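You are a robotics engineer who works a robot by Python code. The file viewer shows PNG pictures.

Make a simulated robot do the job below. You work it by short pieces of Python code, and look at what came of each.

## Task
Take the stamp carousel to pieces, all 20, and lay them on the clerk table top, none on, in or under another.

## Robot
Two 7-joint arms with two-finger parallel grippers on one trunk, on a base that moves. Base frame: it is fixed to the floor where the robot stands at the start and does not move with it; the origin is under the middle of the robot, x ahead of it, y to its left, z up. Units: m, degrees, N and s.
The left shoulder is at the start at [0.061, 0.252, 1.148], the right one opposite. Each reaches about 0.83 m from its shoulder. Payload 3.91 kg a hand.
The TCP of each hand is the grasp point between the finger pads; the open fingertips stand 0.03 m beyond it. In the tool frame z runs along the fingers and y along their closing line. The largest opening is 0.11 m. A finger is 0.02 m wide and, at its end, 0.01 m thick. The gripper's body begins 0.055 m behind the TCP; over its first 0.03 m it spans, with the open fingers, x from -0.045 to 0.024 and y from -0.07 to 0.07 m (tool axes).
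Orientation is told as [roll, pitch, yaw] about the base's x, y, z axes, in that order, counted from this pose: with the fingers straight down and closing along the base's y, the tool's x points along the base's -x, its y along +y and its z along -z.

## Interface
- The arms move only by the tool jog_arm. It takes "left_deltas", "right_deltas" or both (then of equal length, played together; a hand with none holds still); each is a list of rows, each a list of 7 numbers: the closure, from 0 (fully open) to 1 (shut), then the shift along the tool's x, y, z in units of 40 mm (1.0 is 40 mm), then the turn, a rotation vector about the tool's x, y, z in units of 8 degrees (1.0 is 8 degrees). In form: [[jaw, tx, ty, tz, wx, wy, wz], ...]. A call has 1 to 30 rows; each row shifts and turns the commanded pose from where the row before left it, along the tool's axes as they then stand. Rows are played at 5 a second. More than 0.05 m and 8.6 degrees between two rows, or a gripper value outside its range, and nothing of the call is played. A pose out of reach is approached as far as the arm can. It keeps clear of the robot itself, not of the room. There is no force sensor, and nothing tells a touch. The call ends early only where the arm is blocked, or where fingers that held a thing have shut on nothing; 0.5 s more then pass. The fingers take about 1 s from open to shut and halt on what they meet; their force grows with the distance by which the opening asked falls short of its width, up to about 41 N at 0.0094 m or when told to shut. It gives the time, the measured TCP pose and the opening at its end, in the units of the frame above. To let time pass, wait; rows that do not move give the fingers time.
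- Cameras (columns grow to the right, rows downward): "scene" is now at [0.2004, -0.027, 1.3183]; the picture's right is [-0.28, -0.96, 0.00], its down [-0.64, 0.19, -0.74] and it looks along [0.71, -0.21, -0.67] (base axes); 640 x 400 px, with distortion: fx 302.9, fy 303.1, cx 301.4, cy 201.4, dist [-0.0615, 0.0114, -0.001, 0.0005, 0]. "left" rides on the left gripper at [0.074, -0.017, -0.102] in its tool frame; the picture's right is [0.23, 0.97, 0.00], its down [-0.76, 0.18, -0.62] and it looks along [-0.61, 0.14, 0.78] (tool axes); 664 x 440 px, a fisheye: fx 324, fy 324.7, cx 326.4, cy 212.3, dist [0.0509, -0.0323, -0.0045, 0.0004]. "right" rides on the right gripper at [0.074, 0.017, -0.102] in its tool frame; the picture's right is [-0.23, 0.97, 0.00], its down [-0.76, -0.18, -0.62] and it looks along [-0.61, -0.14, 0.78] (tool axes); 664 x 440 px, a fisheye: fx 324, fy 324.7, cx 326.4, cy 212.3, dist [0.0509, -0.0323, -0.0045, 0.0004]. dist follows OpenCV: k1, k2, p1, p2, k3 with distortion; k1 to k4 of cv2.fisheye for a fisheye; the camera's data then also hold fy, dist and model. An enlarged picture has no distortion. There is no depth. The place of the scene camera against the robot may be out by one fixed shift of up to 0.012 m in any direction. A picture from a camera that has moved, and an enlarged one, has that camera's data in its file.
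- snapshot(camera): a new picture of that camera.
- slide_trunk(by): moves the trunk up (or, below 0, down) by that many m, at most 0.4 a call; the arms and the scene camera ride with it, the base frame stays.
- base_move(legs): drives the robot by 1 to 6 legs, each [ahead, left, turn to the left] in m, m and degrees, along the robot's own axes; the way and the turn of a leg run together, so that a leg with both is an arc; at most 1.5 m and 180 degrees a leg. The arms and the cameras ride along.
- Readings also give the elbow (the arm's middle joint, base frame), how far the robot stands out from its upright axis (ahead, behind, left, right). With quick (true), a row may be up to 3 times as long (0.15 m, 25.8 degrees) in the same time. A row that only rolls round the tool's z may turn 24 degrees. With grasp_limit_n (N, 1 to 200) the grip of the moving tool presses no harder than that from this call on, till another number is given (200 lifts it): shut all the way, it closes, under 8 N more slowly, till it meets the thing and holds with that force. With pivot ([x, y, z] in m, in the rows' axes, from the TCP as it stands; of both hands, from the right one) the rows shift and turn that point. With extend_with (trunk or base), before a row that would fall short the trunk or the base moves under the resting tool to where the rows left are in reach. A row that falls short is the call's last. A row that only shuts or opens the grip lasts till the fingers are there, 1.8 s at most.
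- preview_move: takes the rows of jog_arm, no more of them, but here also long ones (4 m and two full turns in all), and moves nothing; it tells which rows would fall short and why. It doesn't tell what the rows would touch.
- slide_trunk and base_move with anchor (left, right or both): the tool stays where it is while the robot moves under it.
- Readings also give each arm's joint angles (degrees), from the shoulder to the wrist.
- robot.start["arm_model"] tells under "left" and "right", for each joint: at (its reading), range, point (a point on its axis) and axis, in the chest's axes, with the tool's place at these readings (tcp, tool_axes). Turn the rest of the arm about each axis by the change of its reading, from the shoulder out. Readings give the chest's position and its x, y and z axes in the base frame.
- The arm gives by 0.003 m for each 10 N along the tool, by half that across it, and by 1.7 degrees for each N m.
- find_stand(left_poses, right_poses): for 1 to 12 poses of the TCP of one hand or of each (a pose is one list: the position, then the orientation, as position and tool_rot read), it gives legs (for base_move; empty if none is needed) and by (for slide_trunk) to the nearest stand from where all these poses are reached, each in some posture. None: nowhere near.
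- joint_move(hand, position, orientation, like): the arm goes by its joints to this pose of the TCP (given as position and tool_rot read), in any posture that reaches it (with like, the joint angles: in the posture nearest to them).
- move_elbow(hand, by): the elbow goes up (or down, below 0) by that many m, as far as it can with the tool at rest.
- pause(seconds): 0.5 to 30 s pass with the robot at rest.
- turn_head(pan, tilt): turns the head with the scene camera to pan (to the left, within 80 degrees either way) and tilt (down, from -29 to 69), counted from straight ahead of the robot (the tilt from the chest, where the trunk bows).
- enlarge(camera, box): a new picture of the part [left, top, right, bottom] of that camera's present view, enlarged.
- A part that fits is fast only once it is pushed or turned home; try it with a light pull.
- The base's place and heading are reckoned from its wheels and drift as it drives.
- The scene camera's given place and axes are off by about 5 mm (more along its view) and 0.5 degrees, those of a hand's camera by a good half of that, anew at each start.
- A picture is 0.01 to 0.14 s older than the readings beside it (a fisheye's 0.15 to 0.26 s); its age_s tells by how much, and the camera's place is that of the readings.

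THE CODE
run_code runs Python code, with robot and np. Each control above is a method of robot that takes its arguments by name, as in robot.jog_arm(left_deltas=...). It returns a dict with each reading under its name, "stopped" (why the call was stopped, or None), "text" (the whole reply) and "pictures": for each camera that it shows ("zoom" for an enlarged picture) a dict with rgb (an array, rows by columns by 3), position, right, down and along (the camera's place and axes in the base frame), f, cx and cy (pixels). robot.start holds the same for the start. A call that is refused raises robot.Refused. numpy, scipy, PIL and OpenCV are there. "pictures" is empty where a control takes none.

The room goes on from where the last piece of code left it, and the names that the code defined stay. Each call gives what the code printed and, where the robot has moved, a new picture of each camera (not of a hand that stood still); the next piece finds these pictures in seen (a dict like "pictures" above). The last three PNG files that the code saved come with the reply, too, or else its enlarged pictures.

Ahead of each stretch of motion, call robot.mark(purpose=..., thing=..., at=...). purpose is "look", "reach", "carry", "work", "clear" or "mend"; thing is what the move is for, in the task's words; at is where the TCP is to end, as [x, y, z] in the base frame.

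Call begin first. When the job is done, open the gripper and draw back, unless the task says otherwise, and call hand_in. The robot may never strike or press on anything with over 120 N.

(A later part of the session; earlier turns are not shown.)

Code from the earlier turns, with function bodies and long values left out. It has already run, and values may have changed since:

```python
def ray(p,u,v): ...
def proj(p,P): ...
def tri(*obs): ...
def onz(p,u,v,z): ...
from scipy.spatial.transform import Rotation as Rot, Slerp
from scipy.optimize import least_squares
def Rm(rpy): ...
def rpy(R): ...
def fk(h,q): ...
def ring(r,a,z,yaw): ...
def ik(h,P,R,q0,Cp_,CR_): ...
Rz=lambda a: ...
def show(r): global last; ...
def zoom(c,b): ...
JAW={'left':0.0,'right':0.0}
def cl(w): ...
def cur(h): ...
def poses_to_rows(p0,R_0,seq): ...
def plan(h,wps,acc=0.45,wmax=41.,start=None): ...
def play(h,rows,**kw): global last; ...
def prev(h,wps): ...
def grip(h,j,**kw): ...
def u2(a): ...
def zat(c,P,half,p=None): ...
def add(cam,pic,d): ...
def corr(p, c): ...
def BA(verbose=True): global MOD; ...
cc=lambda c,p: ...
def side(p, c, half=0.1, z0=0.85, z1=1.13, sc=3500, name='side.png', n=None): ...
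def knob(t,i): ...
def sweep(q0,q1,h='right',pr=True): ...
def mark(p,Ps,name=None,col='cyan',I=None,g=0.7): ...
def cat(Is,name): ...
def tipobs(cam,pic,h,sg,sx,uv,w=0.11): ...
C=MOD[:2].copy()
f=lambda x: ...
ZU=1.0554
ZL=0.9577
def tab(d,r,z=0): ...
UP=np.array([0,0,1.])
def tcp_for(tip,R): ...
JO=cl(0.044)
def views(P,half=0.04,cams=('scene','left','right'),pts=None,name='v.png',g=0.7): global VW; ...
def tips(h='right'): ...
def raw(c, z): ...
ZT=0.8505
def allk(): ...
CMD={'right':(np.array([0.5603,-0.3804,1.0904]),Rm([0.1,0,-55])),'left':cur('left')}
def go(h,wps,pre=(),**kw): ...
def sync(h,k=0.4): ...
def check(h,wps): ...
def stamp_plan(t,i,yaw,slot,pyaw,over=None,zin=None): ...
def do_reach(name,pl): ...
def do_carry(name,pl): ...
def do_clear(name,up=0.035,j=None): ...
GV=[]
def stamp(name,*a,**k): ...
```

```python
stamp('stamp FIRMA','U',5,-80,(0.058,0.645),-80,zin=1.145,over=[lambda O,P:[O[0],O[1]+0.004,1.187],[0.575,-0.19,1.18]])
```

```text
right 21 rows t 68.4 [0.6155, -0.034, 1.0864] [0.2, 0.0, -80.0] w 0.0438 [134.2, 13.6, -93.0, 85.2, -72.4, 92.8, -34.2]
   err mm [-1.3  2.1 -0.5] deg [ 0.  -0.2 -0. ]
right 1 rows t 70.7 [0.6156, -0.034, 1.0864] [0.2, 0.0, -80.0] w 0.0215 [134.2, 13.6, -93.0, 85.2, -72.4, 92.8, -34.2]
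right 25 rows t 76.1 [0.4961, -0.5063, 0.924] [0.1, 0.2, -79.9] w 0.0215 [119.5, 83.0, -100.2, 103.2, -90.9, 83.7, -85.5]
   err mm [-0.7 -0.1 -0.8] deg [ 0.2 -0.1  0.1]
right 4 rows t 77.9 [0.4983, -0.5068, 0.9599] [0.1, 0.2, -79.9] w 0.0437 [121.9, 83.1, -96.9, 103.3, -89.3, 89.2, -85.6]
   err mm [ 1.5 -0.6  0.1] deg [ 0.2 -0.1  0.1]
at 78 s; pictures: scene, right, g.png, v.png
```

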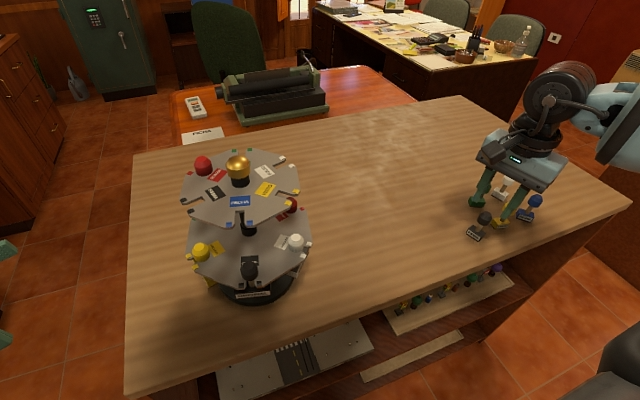

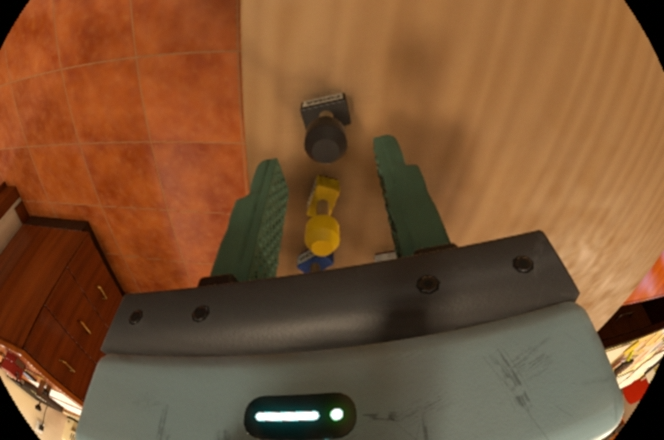

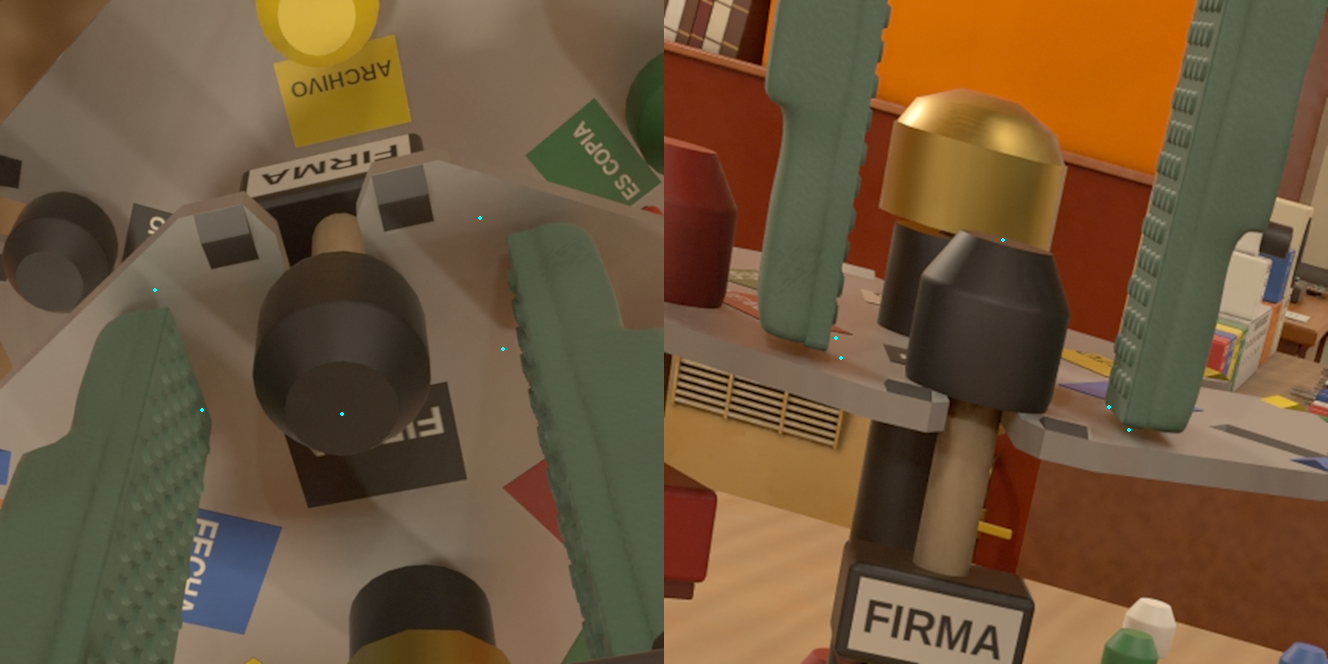

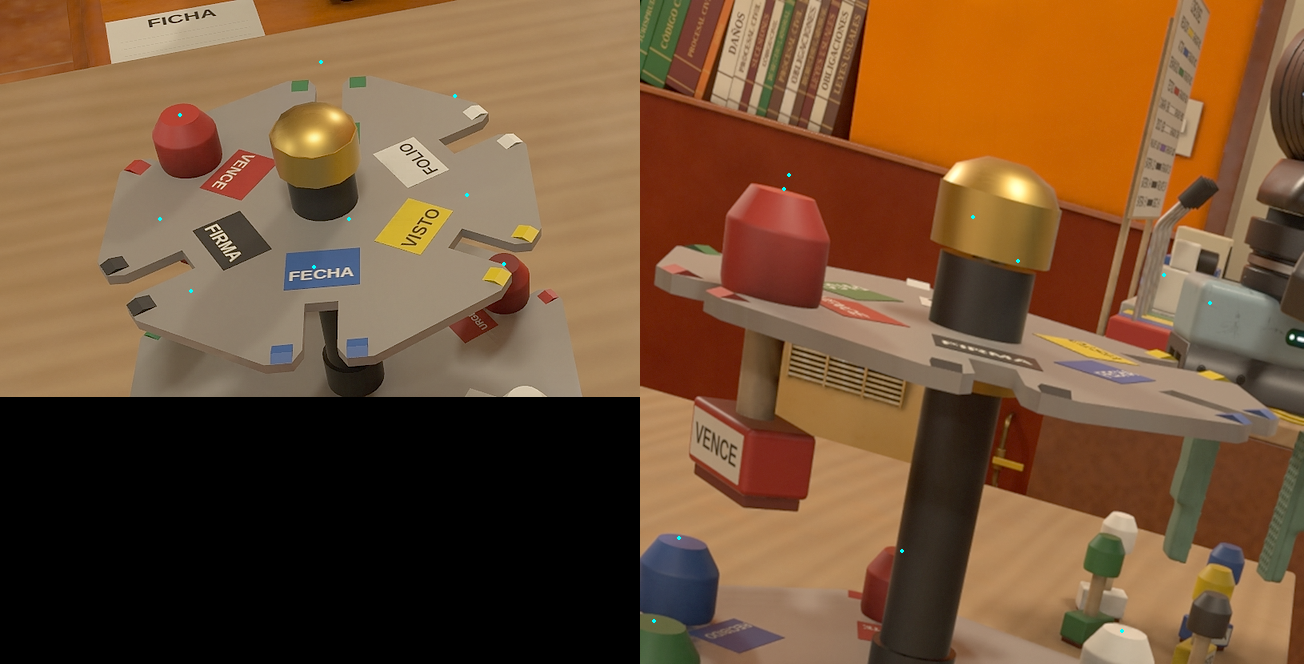

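```python
stamp('stamp VENCE','U',4,-135,(0.128,0.645),-115,zin=1.145,over=[lambda O,P:[O[0]+0.003,O[1],1.165],[0.67,-0.2,1.158]])
cat([side(cc('left',zat('left',[*C,1.065],0.045)),C,0.035,1.03,1.1,9000),mark(cc('scene',zat('scene',[*C,1.075],0.03)),[[*C,1.092]])],'cap.png')
```

```text
right 18 rows t 82.0 [0.6706, -0.0554, 1.0869] [0.1, -0.4, -135.2] w 0.0437 [134.4, 10.5, -97.0, 70.7, -71.5, 93.1, 9.0]
   err mm [-0.5  0.5  0. ] deg [-0.4  0.2 -0.2]
right 1 rows t 84.3 [0.6706, -0.0554, 1.087] [0.2, -0.4, -135.1] w 0.0217 [134.4, 10.5, -97.0, 70.8, -71.6, 93.1, 8.9]
right 24 rows t 89.5 [0.5675, -0.5152, 0.9261] [-0.1, 0.2, -115.0] w 0.0216 [122.1, 70.8, -104.2, 87.2, -87.3, 82.0, -54.9]
   err mm [ 1.2 -0.3  1.3] deg [0.2 0.  0. ]
right 4 rows t 90.9 [0.5662, -0.5146, 0.9586] [-0.1, 0.1, -115.0] w 0.0436 [124.9, 71.3, -101.9, 87.6, -86.8, 86.9, -54.8]
   err mm [-0.1  0.3 -1.2] deg [0.1 0.  0. ]
at 91 s; pictures: scene, right, v.png, side.png, cap.png
```

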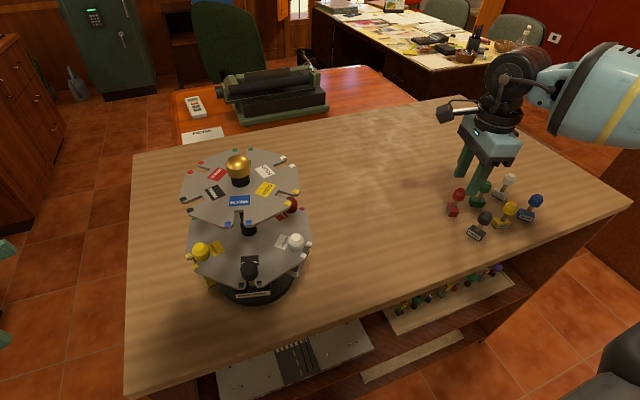

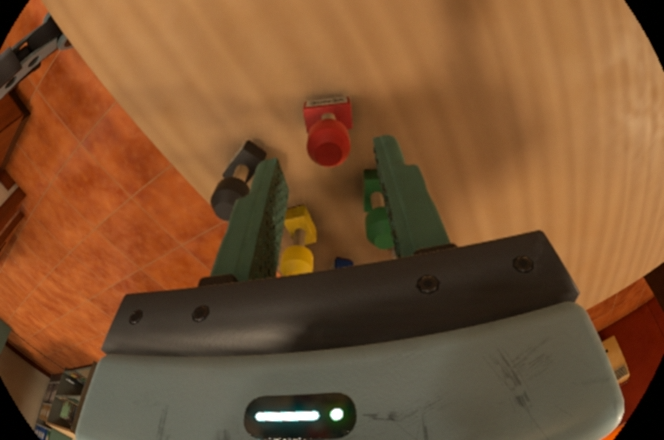

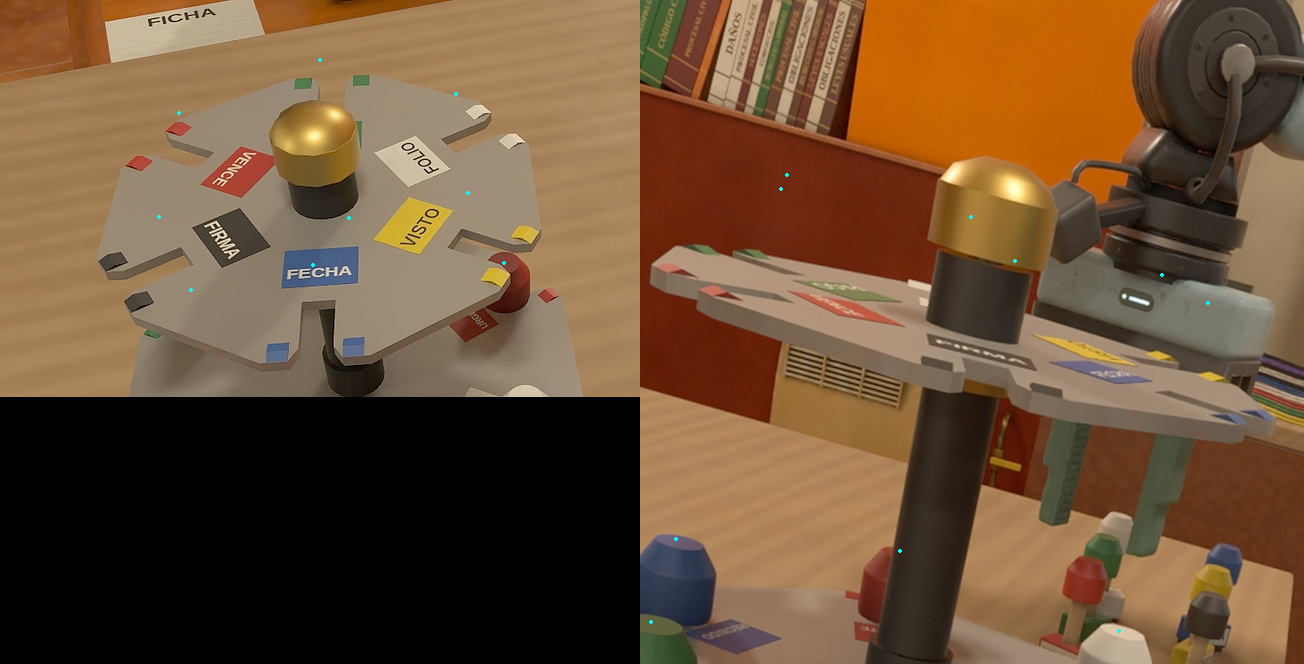

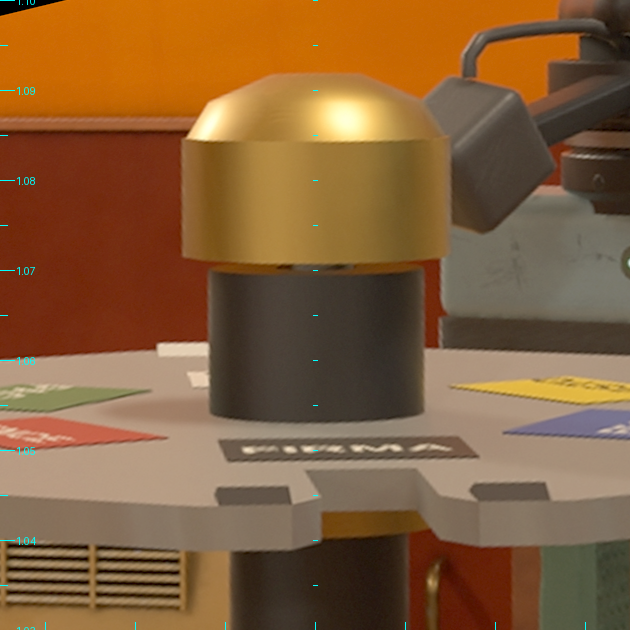

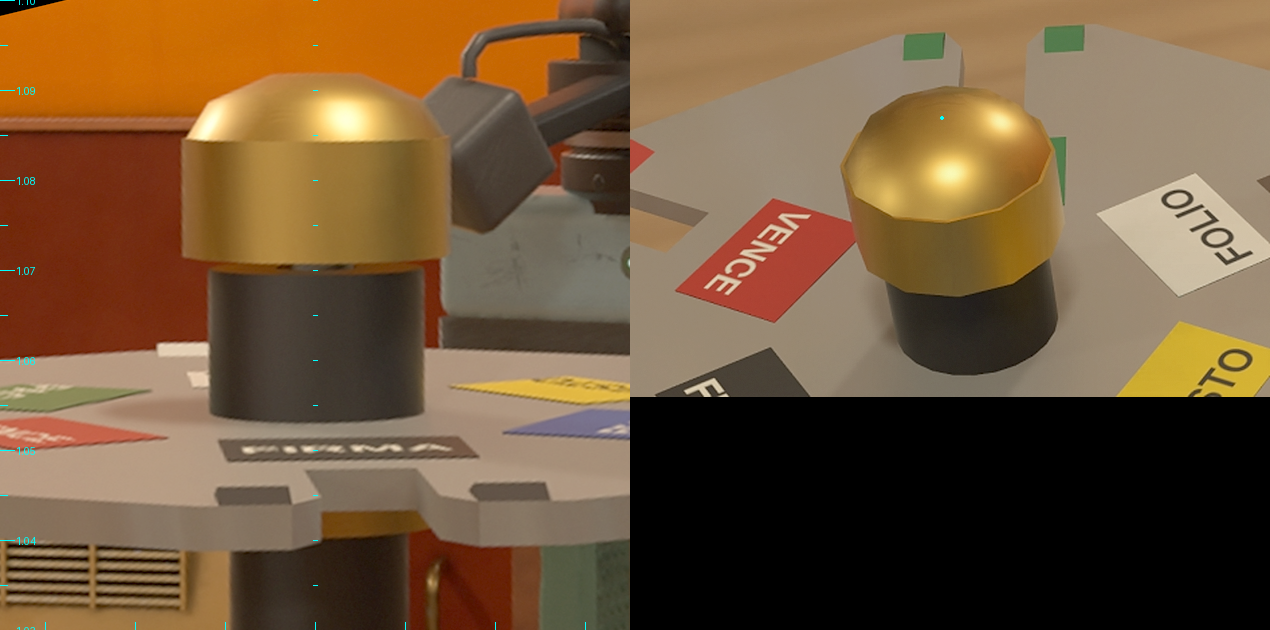

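```python
z=cc('scene',zat('scene',[*C,1.075],0.03))
Vs=np.array([onz(z,u-630,v,1.085) for u,v in [(921,221),(975,217),(1022,199),(874,211),(846,188),(1050,172),(1054,142)]])
s=least_squares(lambda x:np.linalg.norm(Vs[:,:2]-x[:2],axis=1)-x[2],[*C,0.015]);print(s.x,C)
an=np.degrees(np.arctan2(*(Vs[:,:2]-s.x[:2]).T[::-1]));print(an,an%30)
G=np.r_[C,1.0725+0.029]
def yawpath(h,wps,y0,y1,t0=0.1,t1=0.8,tilt=None):
    # position path from wps; the yaw runs from y0 to y1 (any amount) between fractions t0 and t1 of the rows
    p0,R_0=CMD[h];seq=plan(h,[dict(w,R=R_0) for w in wps],start=CMD[h])[1];n=len(seq);out=[]
    E=Rot.from_matrix(R_0@Rm([0,0,y0]).T).as_rotvec()
    for k,(P,Q,j) in enumerate(seq):
        x=np.clip(((k+1)/n-t0)/(t1-t0),0,1);x=0.5*x+0.5*(3*x*x-2*x**3)
        out.append((P,Rot.from_rotvec(E*(1-x)).as_matrix()@Rm([0,0,y0+(y1-y0)*x]),j))
    return out
def runseq(h,seq,pre=(),**kw):
    rows=poses_to_rows(*CMD[h],seq)
    if max(np.linalg.norm(r[4:]) for r in rows)*8>8.55 and 'quick' not in kw: kw['quick']=True
    try: r=play(h,list(pre)+rows,**kw)
    except RuntimeError:
        CMD[h]=cur(h);raise
    CMD[h]=(seq[-1][0],seq[-1][1]);p_,R_=cur(h)
    print('   err mm',np.round((p_-CMD[h][0])*1000,1),'deg',np.round(np.degrees(Rot.from_matrix(R_@CMD[h][1].T).as_rotvec()),1))
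    return r
p0=CMD['right'][0]
w=[dict(p=p0+0.018*UP,r=0.017),dict(p=[0.608,-0.225,1.145],r=0.05),dict(p=[*C,1.145],j=cl(0.048),r=0.02),dict(p=G,v=0.08)]
for y1 in(-255,-270,-285):
    seq=yawpath('right',w,-115,y1);rows=poses_to_rows(*CMD['right'],seq)
    print(y1,len(rows),max(np.linalg.norm(r[4:]) for r in rows)*8,robot.preview_move(right_deltas=rows+[[0.7,0,0,0,0,0,-30/8]]*11)['text'])
```

```text
[ 0.6273 -0.0931  0.015 ] [ 0.6268 -0.093 ]
[ 146.6591  175.1256 -157.2573  119.0041   91.9853 -130.7496 -103.5283] [26.6591 25.1256 22.7427 29.0041  1.9853 19.2504 16.4717]
-255 16 15.57318754430657 right hand would fall short: row 27 (row 27: joint 7 at its end (1 is at the shoulder); short by 0.0 m and 20.0 degrees; another posture of the arm reaches the last pose; with extend_with the robot looks for a place from which the rows are in reach)
-270 16 17.241742677361792 right hand would fall short: row 27 (row 27: joint 7 at its end (1 is at the shoulder); short by 0.002 m and 4.0 degrees; another posture of the arm reaches the last pose; with extend_with the robot looks for a place from which the rows are in reach)
-285 16 18.91029783212689 every row is in reach
at 91 s; pictures: scene, 188_zoom.png
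```

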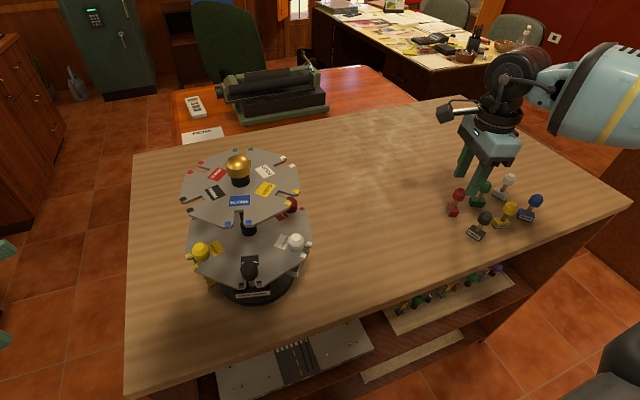

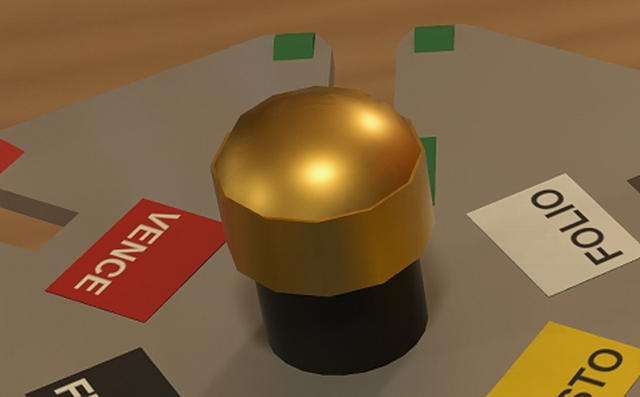

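```python
C=np.array([0.627,-0.093]);G=np.r_[C,1.1018]
w=[dict(p=p0+0.018*UP,r=0.017),dict(p=[0.608,-0.225,1.145],r=0.05),dict(p=[*C,1.145],j=cl(0.048),r=0.02),dict(p=G,v=0.06)]
YAW=-275.4
robot.mark(purpose='reach',thing='cap nut of the carousel',at=[float(x) for x in G])
r=runseq('right',yawpath('right',w,-115,YAW))
import time
def circ(z,r,c=None): return [np.r_[C if c is None else c[:2],z]+r*u2(a) for a in range(0,360,30)]
views([*C,1.078],0.035,pts=tips()+circ(1.085,0.015))
```

```text
right 17 rows t 94.8 [0.6259, -0.0947, 1.1007] [0.0, 0.2, 84.8] w 0.0478 [144.0, 19.6, -105.8, 86.5, -63.2, 86.8, 151.8]
   err mm [-1.1 -1.7 -1.1] deg [-0.2  0.   0.2]
at 95 s; pictures: scene, right, v.png
```

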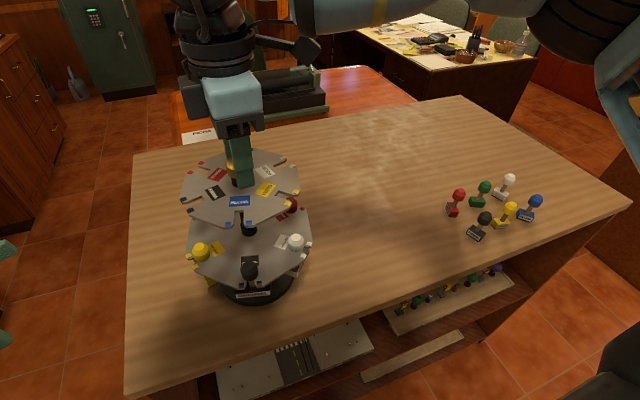

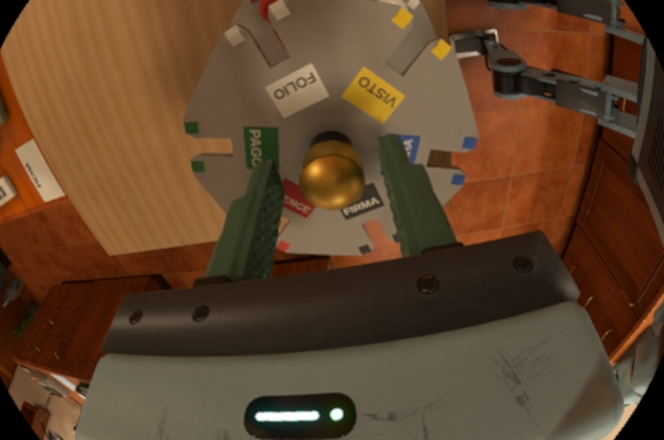

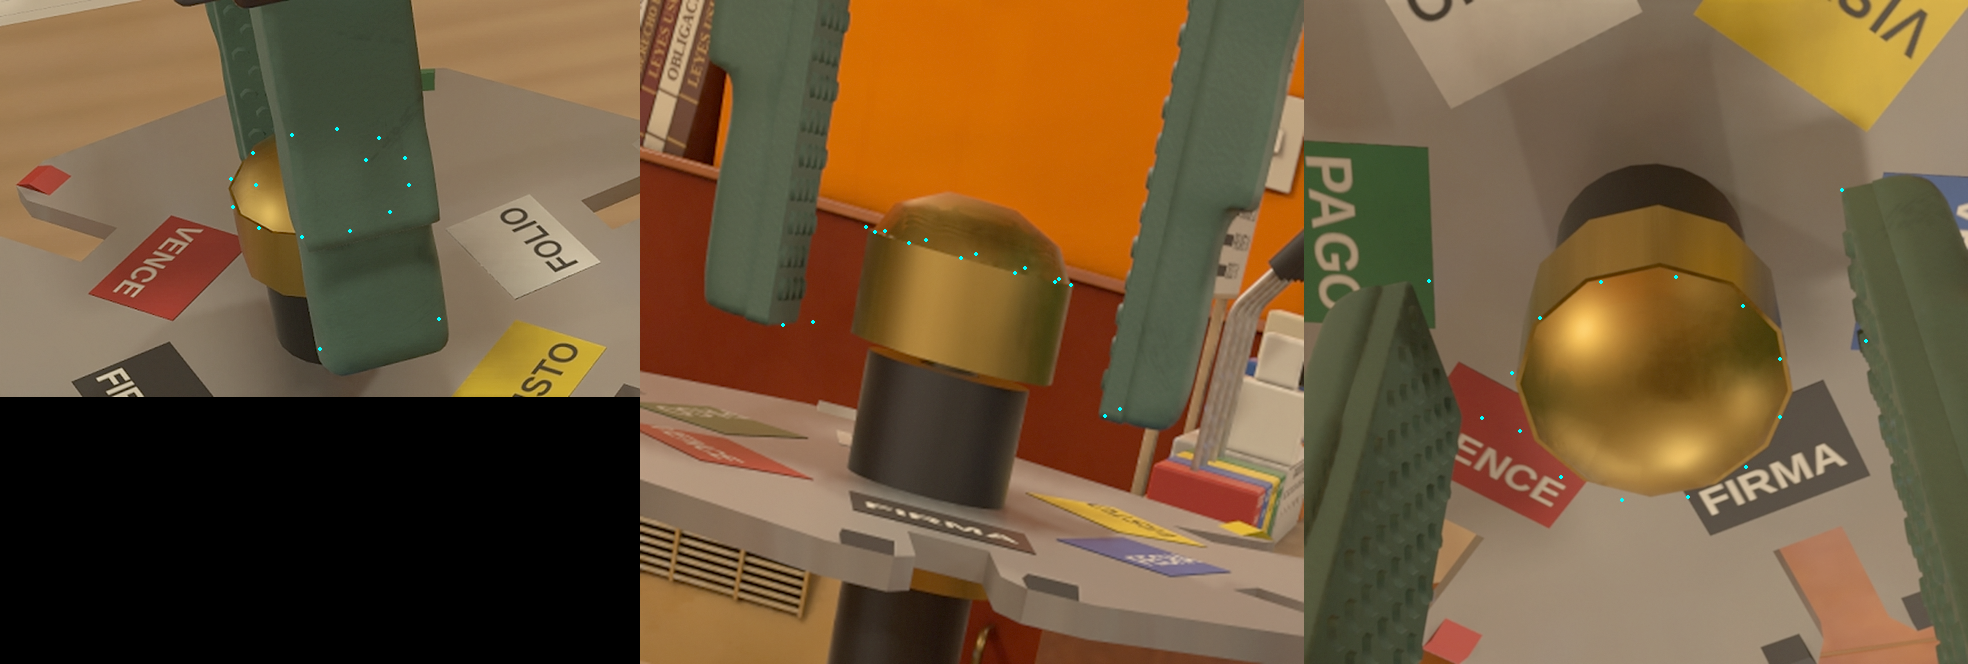

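```python
sync('right',0.5)
rows=poses_to_rows(*CMD['right'],[(G,Rm([0,0,YAW]),cl(0.038))])+[[1,0,0,0,0,0,0]]
r=play('right',rows,grasp_limit_n=22);CMD['right']=(G.copy(),Rm([0,0,YAW]))
def twist(deg,dz=0.,step=20.,j=1.0):
    global YAW
    n=int(np.ceil(abs(deg)/step))+1;wt=np.ones(n);wt[0]=wt[-1]=0.5;x=np.cumsum(wt)/wt.sum()
    p=CMD['right'][0];seq=[(p+dz*t*UP,Rm([0,0,YAW+deg*t]),j) for t in x]
    r=runseq('right',seq,**({} if dz else dict(quick=False)));YAW+=deg;return r
def colview(name='col.png',zc=1.065,half=0.045,z0=1.03,z1=1.11):
    cat([side(cc('left',zat('left',[*C,zc],half)),C,0.035,z0,z1,8000,'/tmp/s.png'),mark(cc('left',zat('left',[*C,0.93],0.1)),allk()+circ(ZT,0.0695)),mark(cc('right',zat('right',[*C,zc+0.013],0.035)),tips())],name)
robot.mark(purpose='work',thing='cap nut of the carousel',at=[float(x) for x in G+0.003*UP])
r=twist(60,0.0006,step=12)
colview()
```

```text
right 2 rows t 95.9 [0.6244, -0.0922, 1.1016] [0.1, -0.1, 84.5] w 0.0282 [143.9, 19.5, -105.7, 86.4, -62.9, 86.7, 152.2]
right 6 rows t 97.5 [0.6243, -0.0919, 1.1019] [0.2, -0.3, 144.5] w 0.0286 [139.3, 20.4, -98.7, 86.2, -67.7, 91.4, 94.2]
   err mm [-2.7  1.1 -0.5] deg [ 0.   0.4 -0.1]
at 98 s; pictures: scene, right, s.png, col.png
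```

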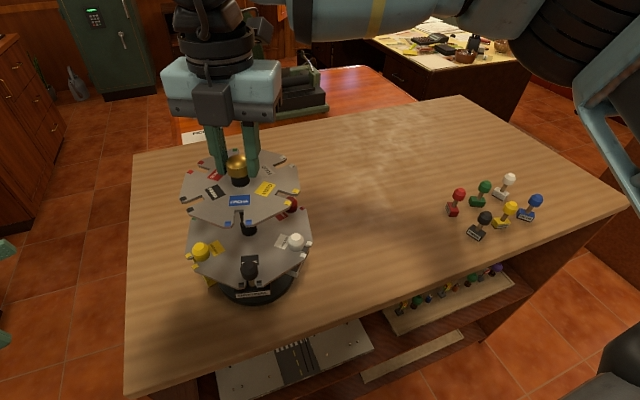

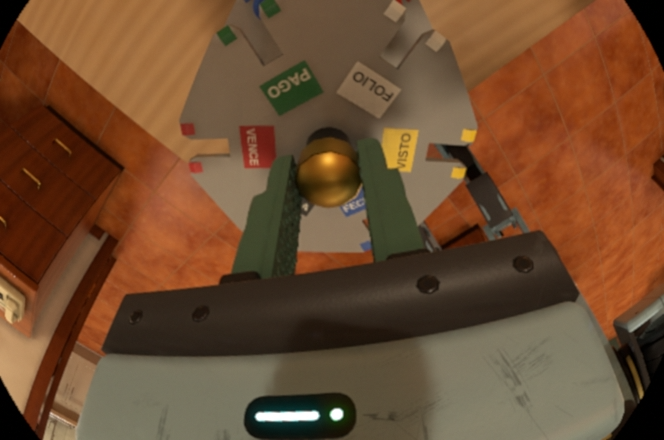

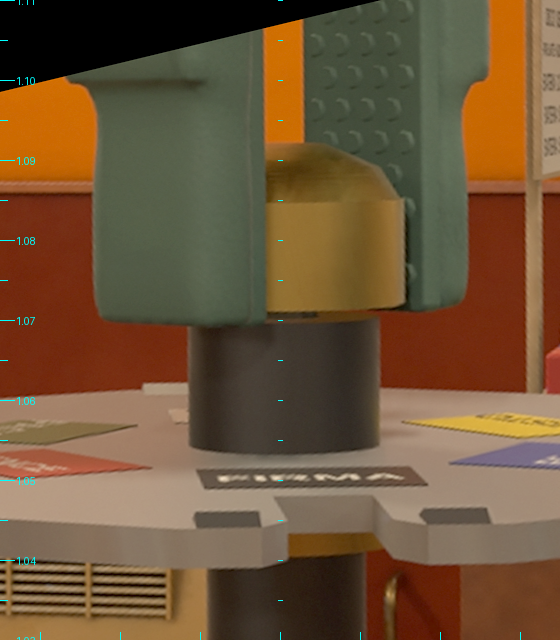

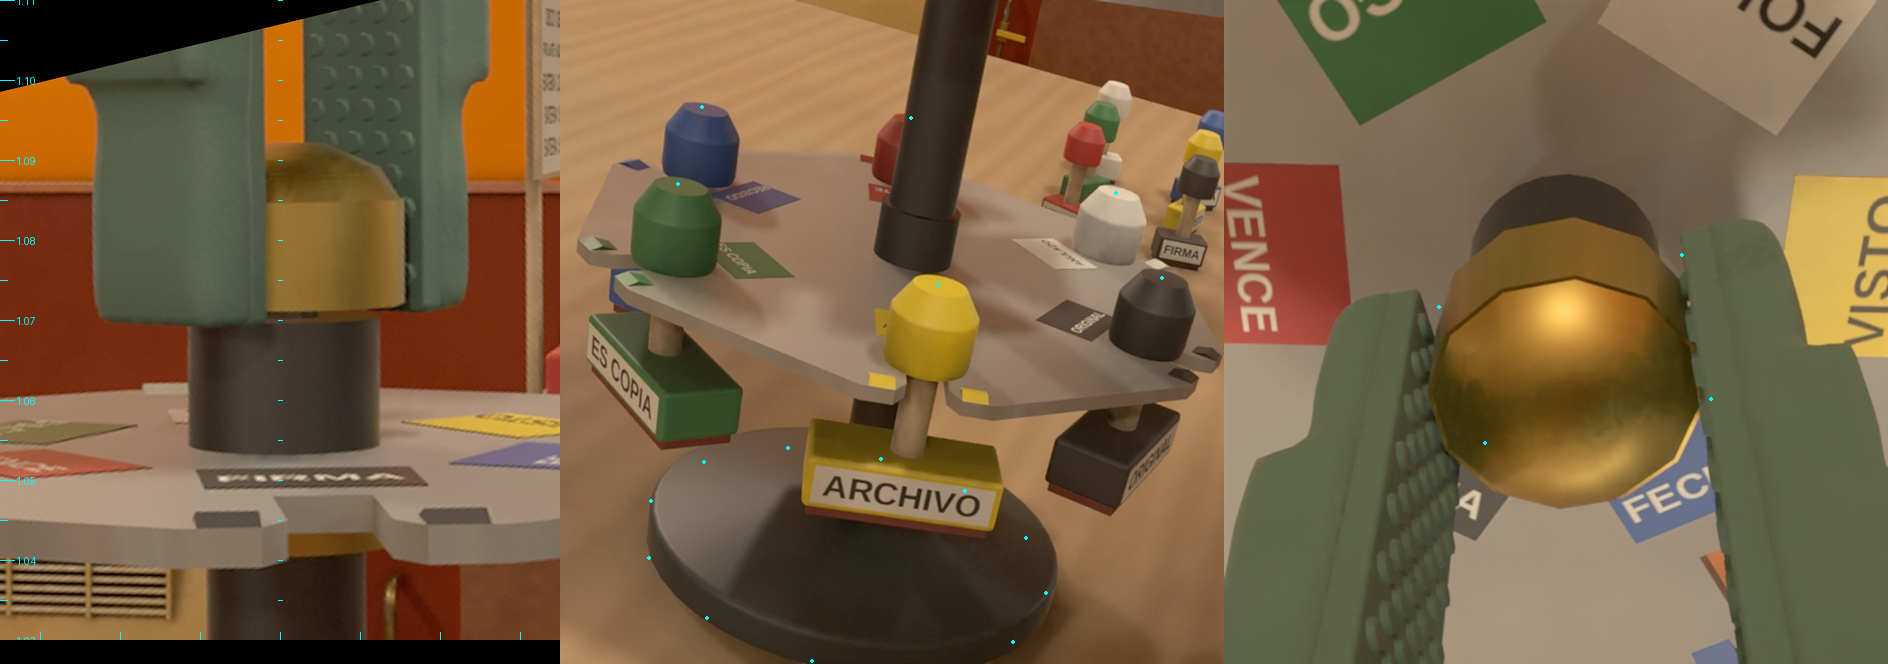

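```python
r=twist(250,0.0014,step=22)
colview()
```

```text
right 13 rows t 100.6 [0.6259, -0.092, 1.1038] [0.3, 0.1, 34.3] w 0.0284 [127.8, 20.4, -82.4, 85.9, -78.9, 102.5, -152.5]
   err mm [-1.1  1.   0. ] deg [ 0.2  0.3 -0.3]
at 101 s; pictures: scene, right, s.png, col.png
```

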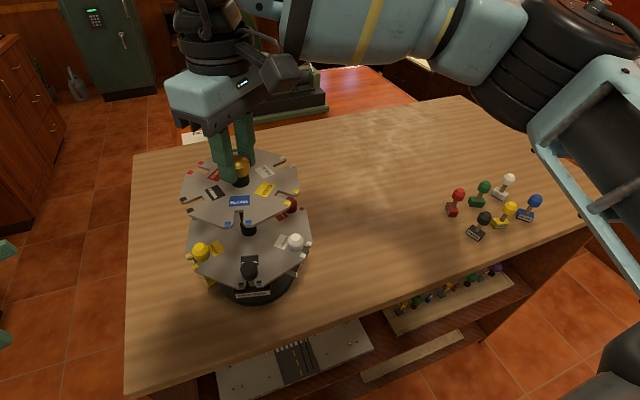

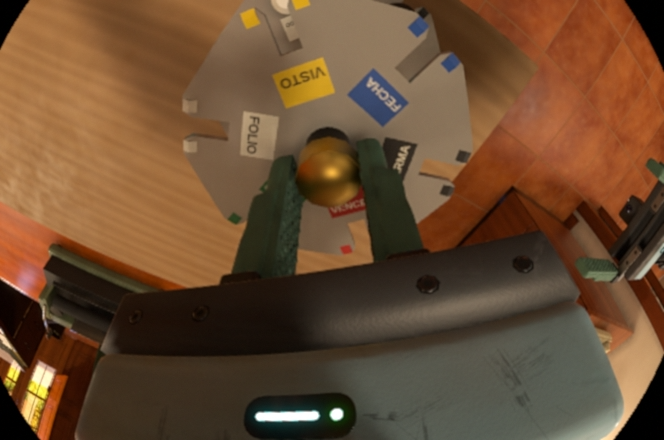

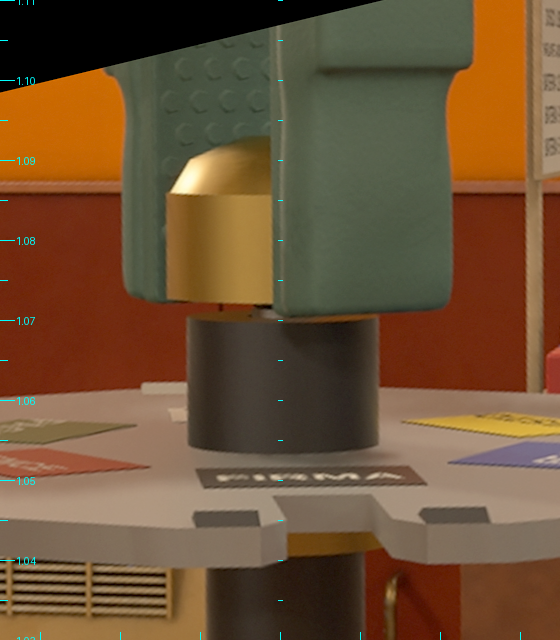

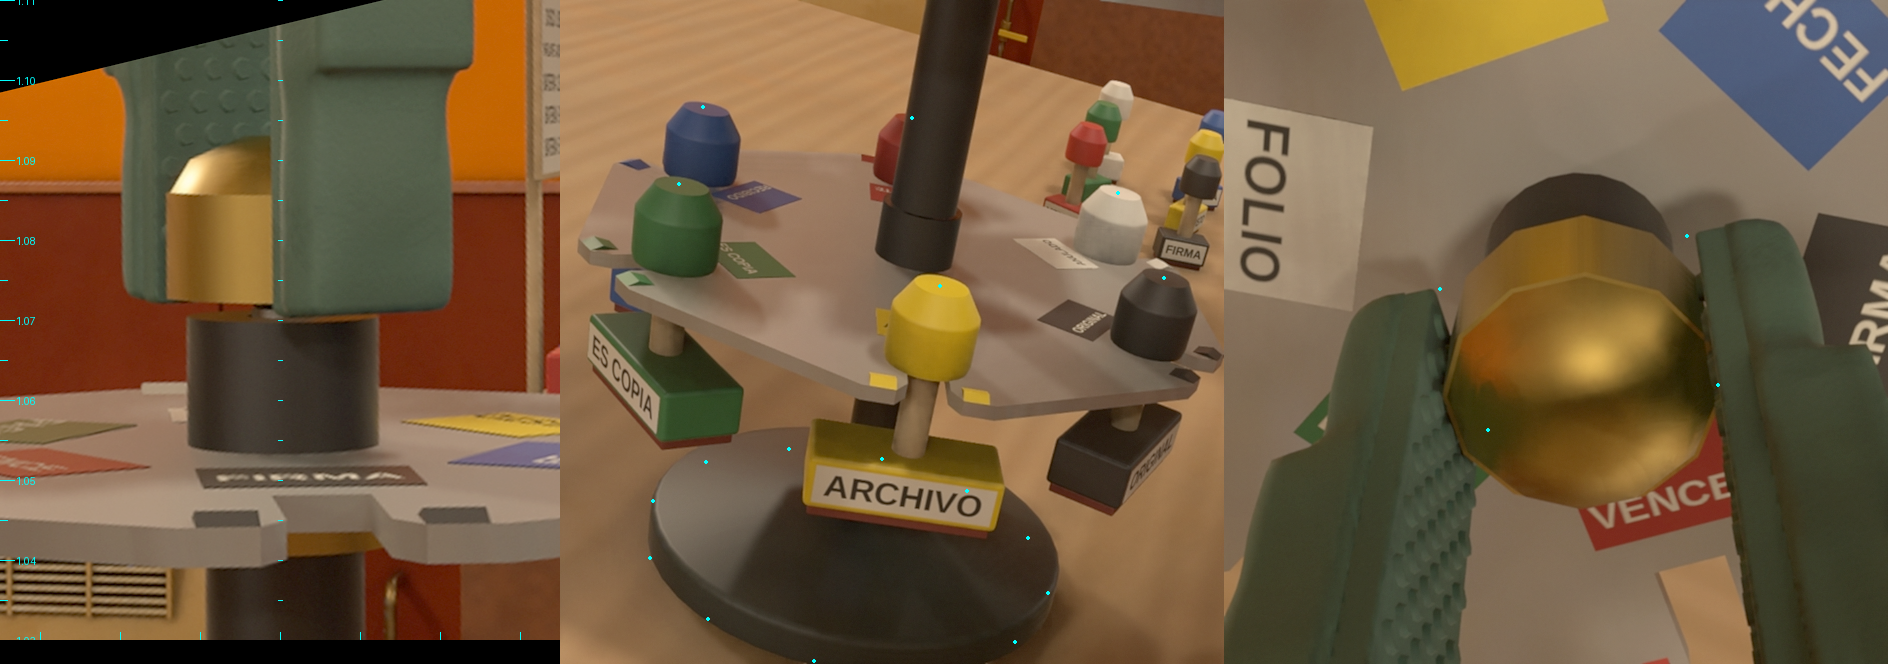

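```python
r=runseq('right',[(CMD['right'][0]+0.002*UP,CMD['right'][1],1.0)])
colview()
```

```text
right 1 rows t 101.0 [0.6264, -0.092, 1.1039] [0.3, 0.1, 34.3] w 0.0284 [127.8, 20.3, -82.4, 85.8, -78.8, 102.6, -152.6]
   err mm [-0.6  1.  -1.9] deg [ 0.2  0.3 -0.3]
at 101 s; pictures: scene, s.png, col.png
```

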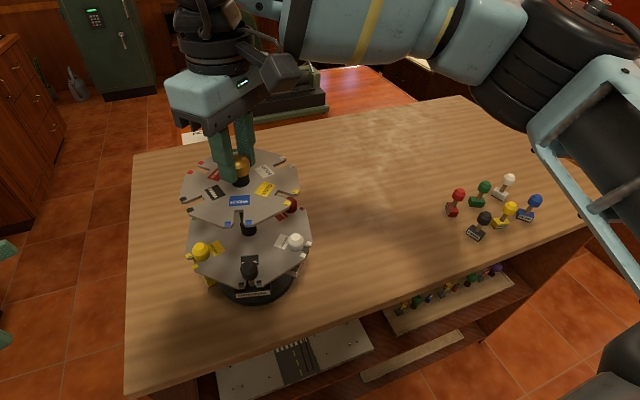

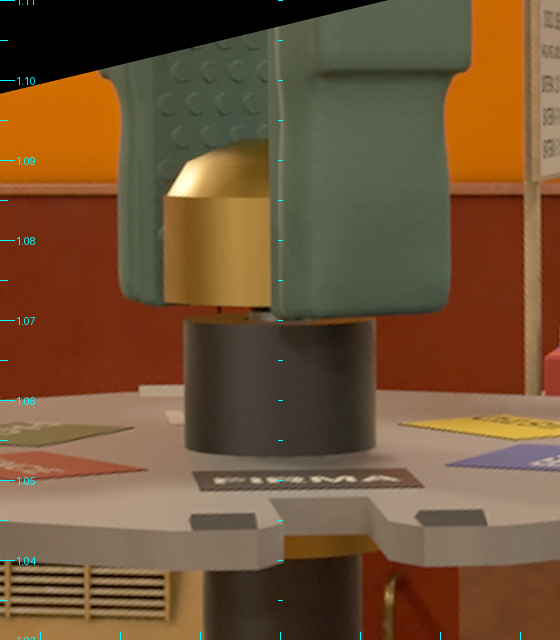

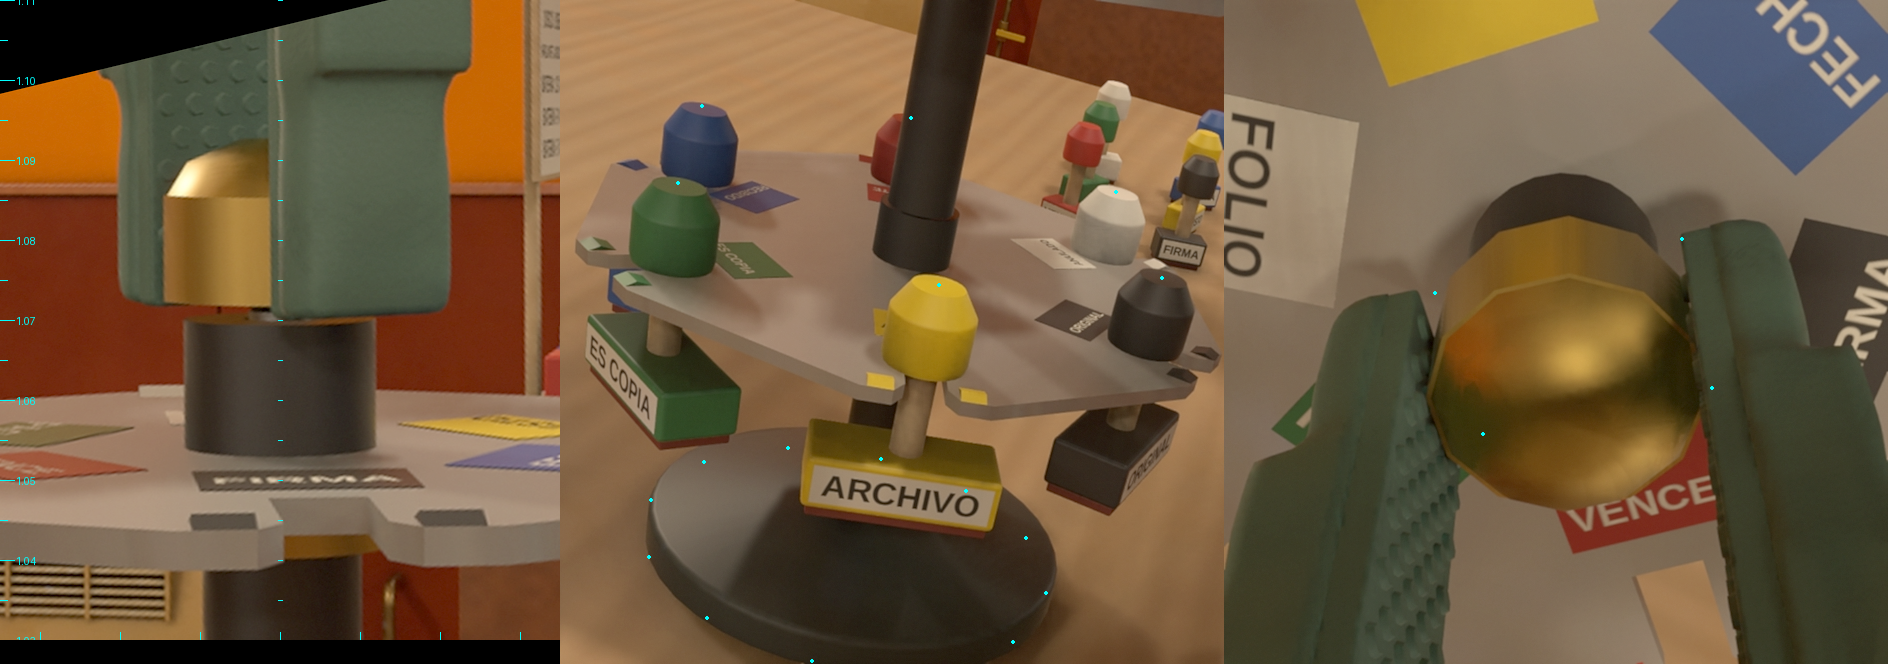

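```python
NZ=1.1018+0.0013
def stroke():
    global NZ,YAW
    play('right',[[cl(0.040),0,0,0,0,0,0]])
    twist(-300,NZ-CMD['right'][0][2],step=23.5,j=cl(0.040));sync('right',0.5)
    G=np.r_[C,NZ];rows=poses_to_rows(*CMD['right'],[(G,Rm([0,0,YAW]),cl(0.034))])+[[1,0,0,0,0,0,0]]
    r=play('right',rows,grasp_limit_n=22);CMD['right']=(G.copy(),Rm([0,0,YAW]));z0=r['right_position'][2]
    r=twist(300,0.00125+0.0022,step=23.5);NZ+=0.00125
    print('rise mm',round((r['right_position'][2]-z0)*1000,1))
stroke();colview()
```

```text
right 1 rows t 101.6 [0.6283, -0.0918, 1.1057] [-0.1, 0.2, 34.3] w 0.0406 [128.1, 20.1, -82.3, 85.3, -79.0, 102.8, -152.8]
right 14 rows t 104.8 [0.6287, -0.0931, 1.1032] [-0.2, -0.1, 94.3] w 0.0406 [149.2, 17.7, -113.2, 85.9, -57.3, 82.0, 139.3]
   err mm [ 1.7 -0.1  0.1] deg [ 0.1 -0.2 -0.3]
right 2 rows t 105.8 [0.6263, -0.092, 1.1052] [0.3, -0.1, 94.8] w 0.0295 [149.1, 17.8, -112.9, 86.0, -57.0, 82.5, 138.9]
right 14 rows t 109.2 [0.6241, -0.0926, 1.1048] [0.2, 0.5, 35.1] w 0.0292 [128.4, 20.2, -82.8, 85.5, -78.3, 102.7, -153.5]
   err mm [-2.9  0.4 -1.7] deg [-0.1  0.5  0.5]
rise mm -0.4
at 109 s; pictures: scene, s.png, col.png
```

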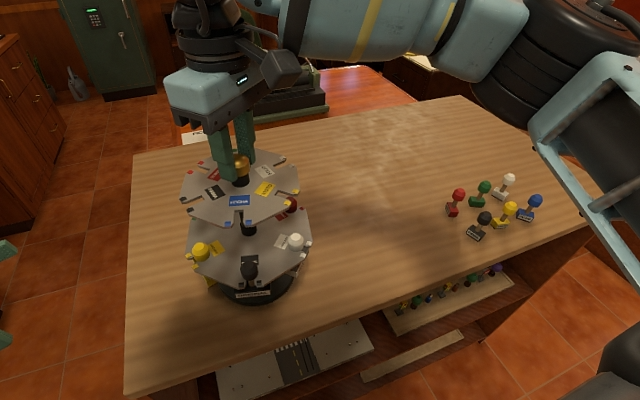

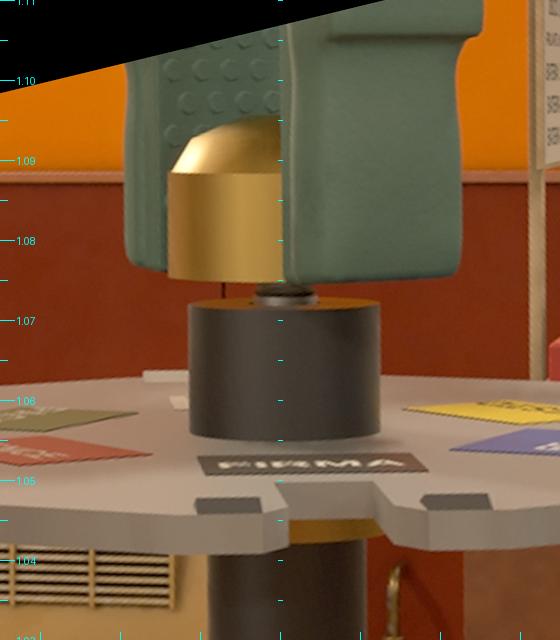

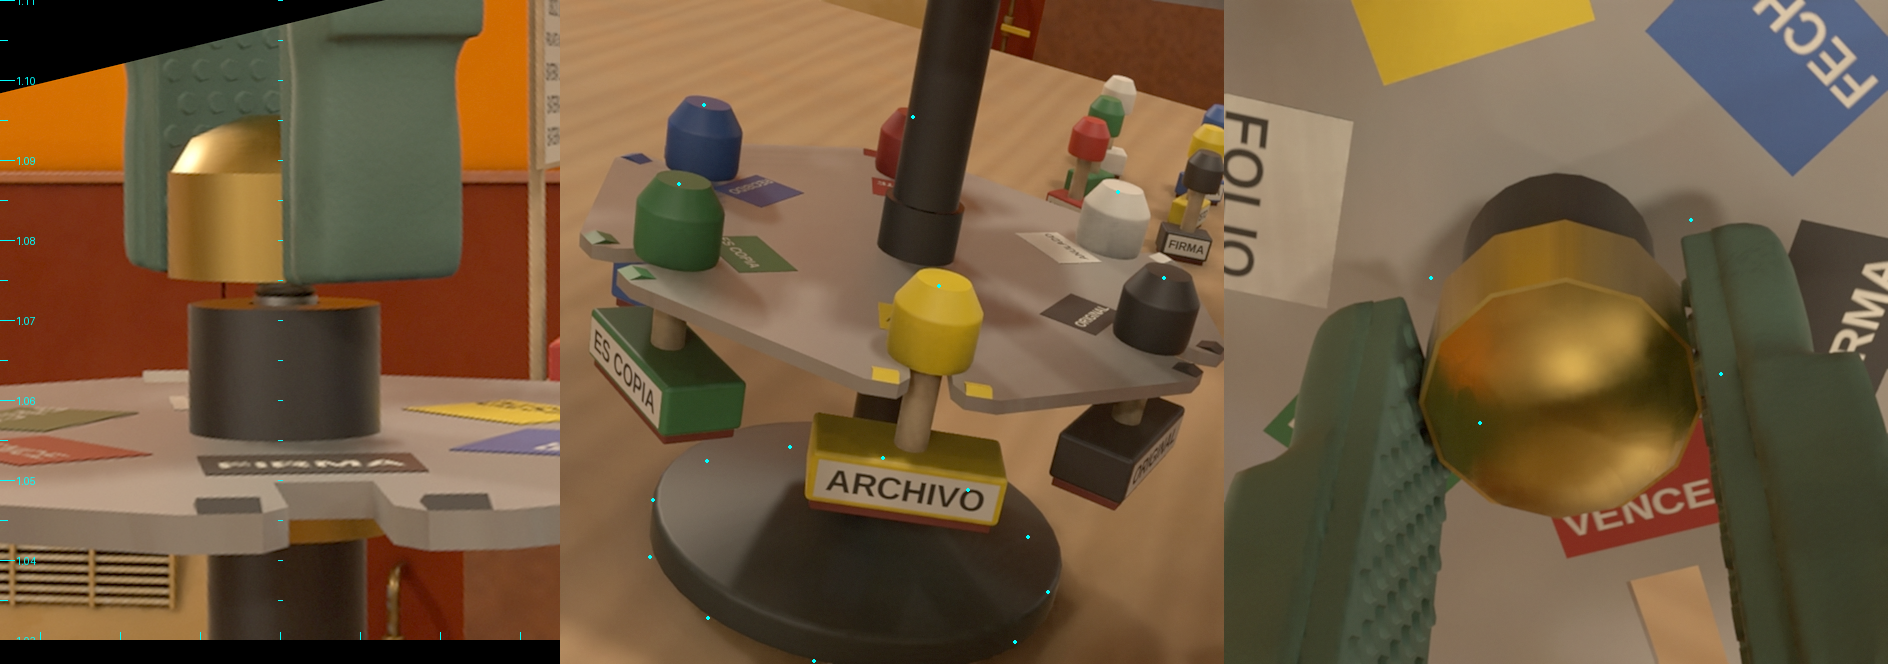

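```python
stroke();colview()
```

```text
right 1 rows t 109.7 [0.6283, -0.0914, 1.1083] [0.0, -0.1, 34.6] w 0.0405 [128.6, 20.3, -82.7, 85.5, -78.6, 102.4, -153.2]
right 14 rows t 112.9 [0.6277, -0.0929, 1.1056] [0.0, -0.2, 94.5] w 0.0405 [149.2, 17.8, -112.7, 85.8, -57.1, 82.5, 139.2]
   err mm [0.7 0.1 1.2] deg [ 0.2  0.  -0.1]
right 2 rows t 114.0 [0.6254, -0.0944, 1.1037] [0.2, -0.3, 94.6] w 0.0286 [149.2, 17.9, -112.7, 86.0, -57.1, 82.7, 139.0]
right 14 rows t 117.2 [0.6265, -0.0916, 1.1051] [0.1, 0.3, 34.6] w 0.0277 [128.2, 20.2, -82.3, 85.6, -78.6, 103.0, -152.9]
   err mm [-0.5  1.4 -2.7] deg [-0.1  0.3 -0. ]
rise mm 1.4
at 117 s; pictures: scene, s.png, col.png
```

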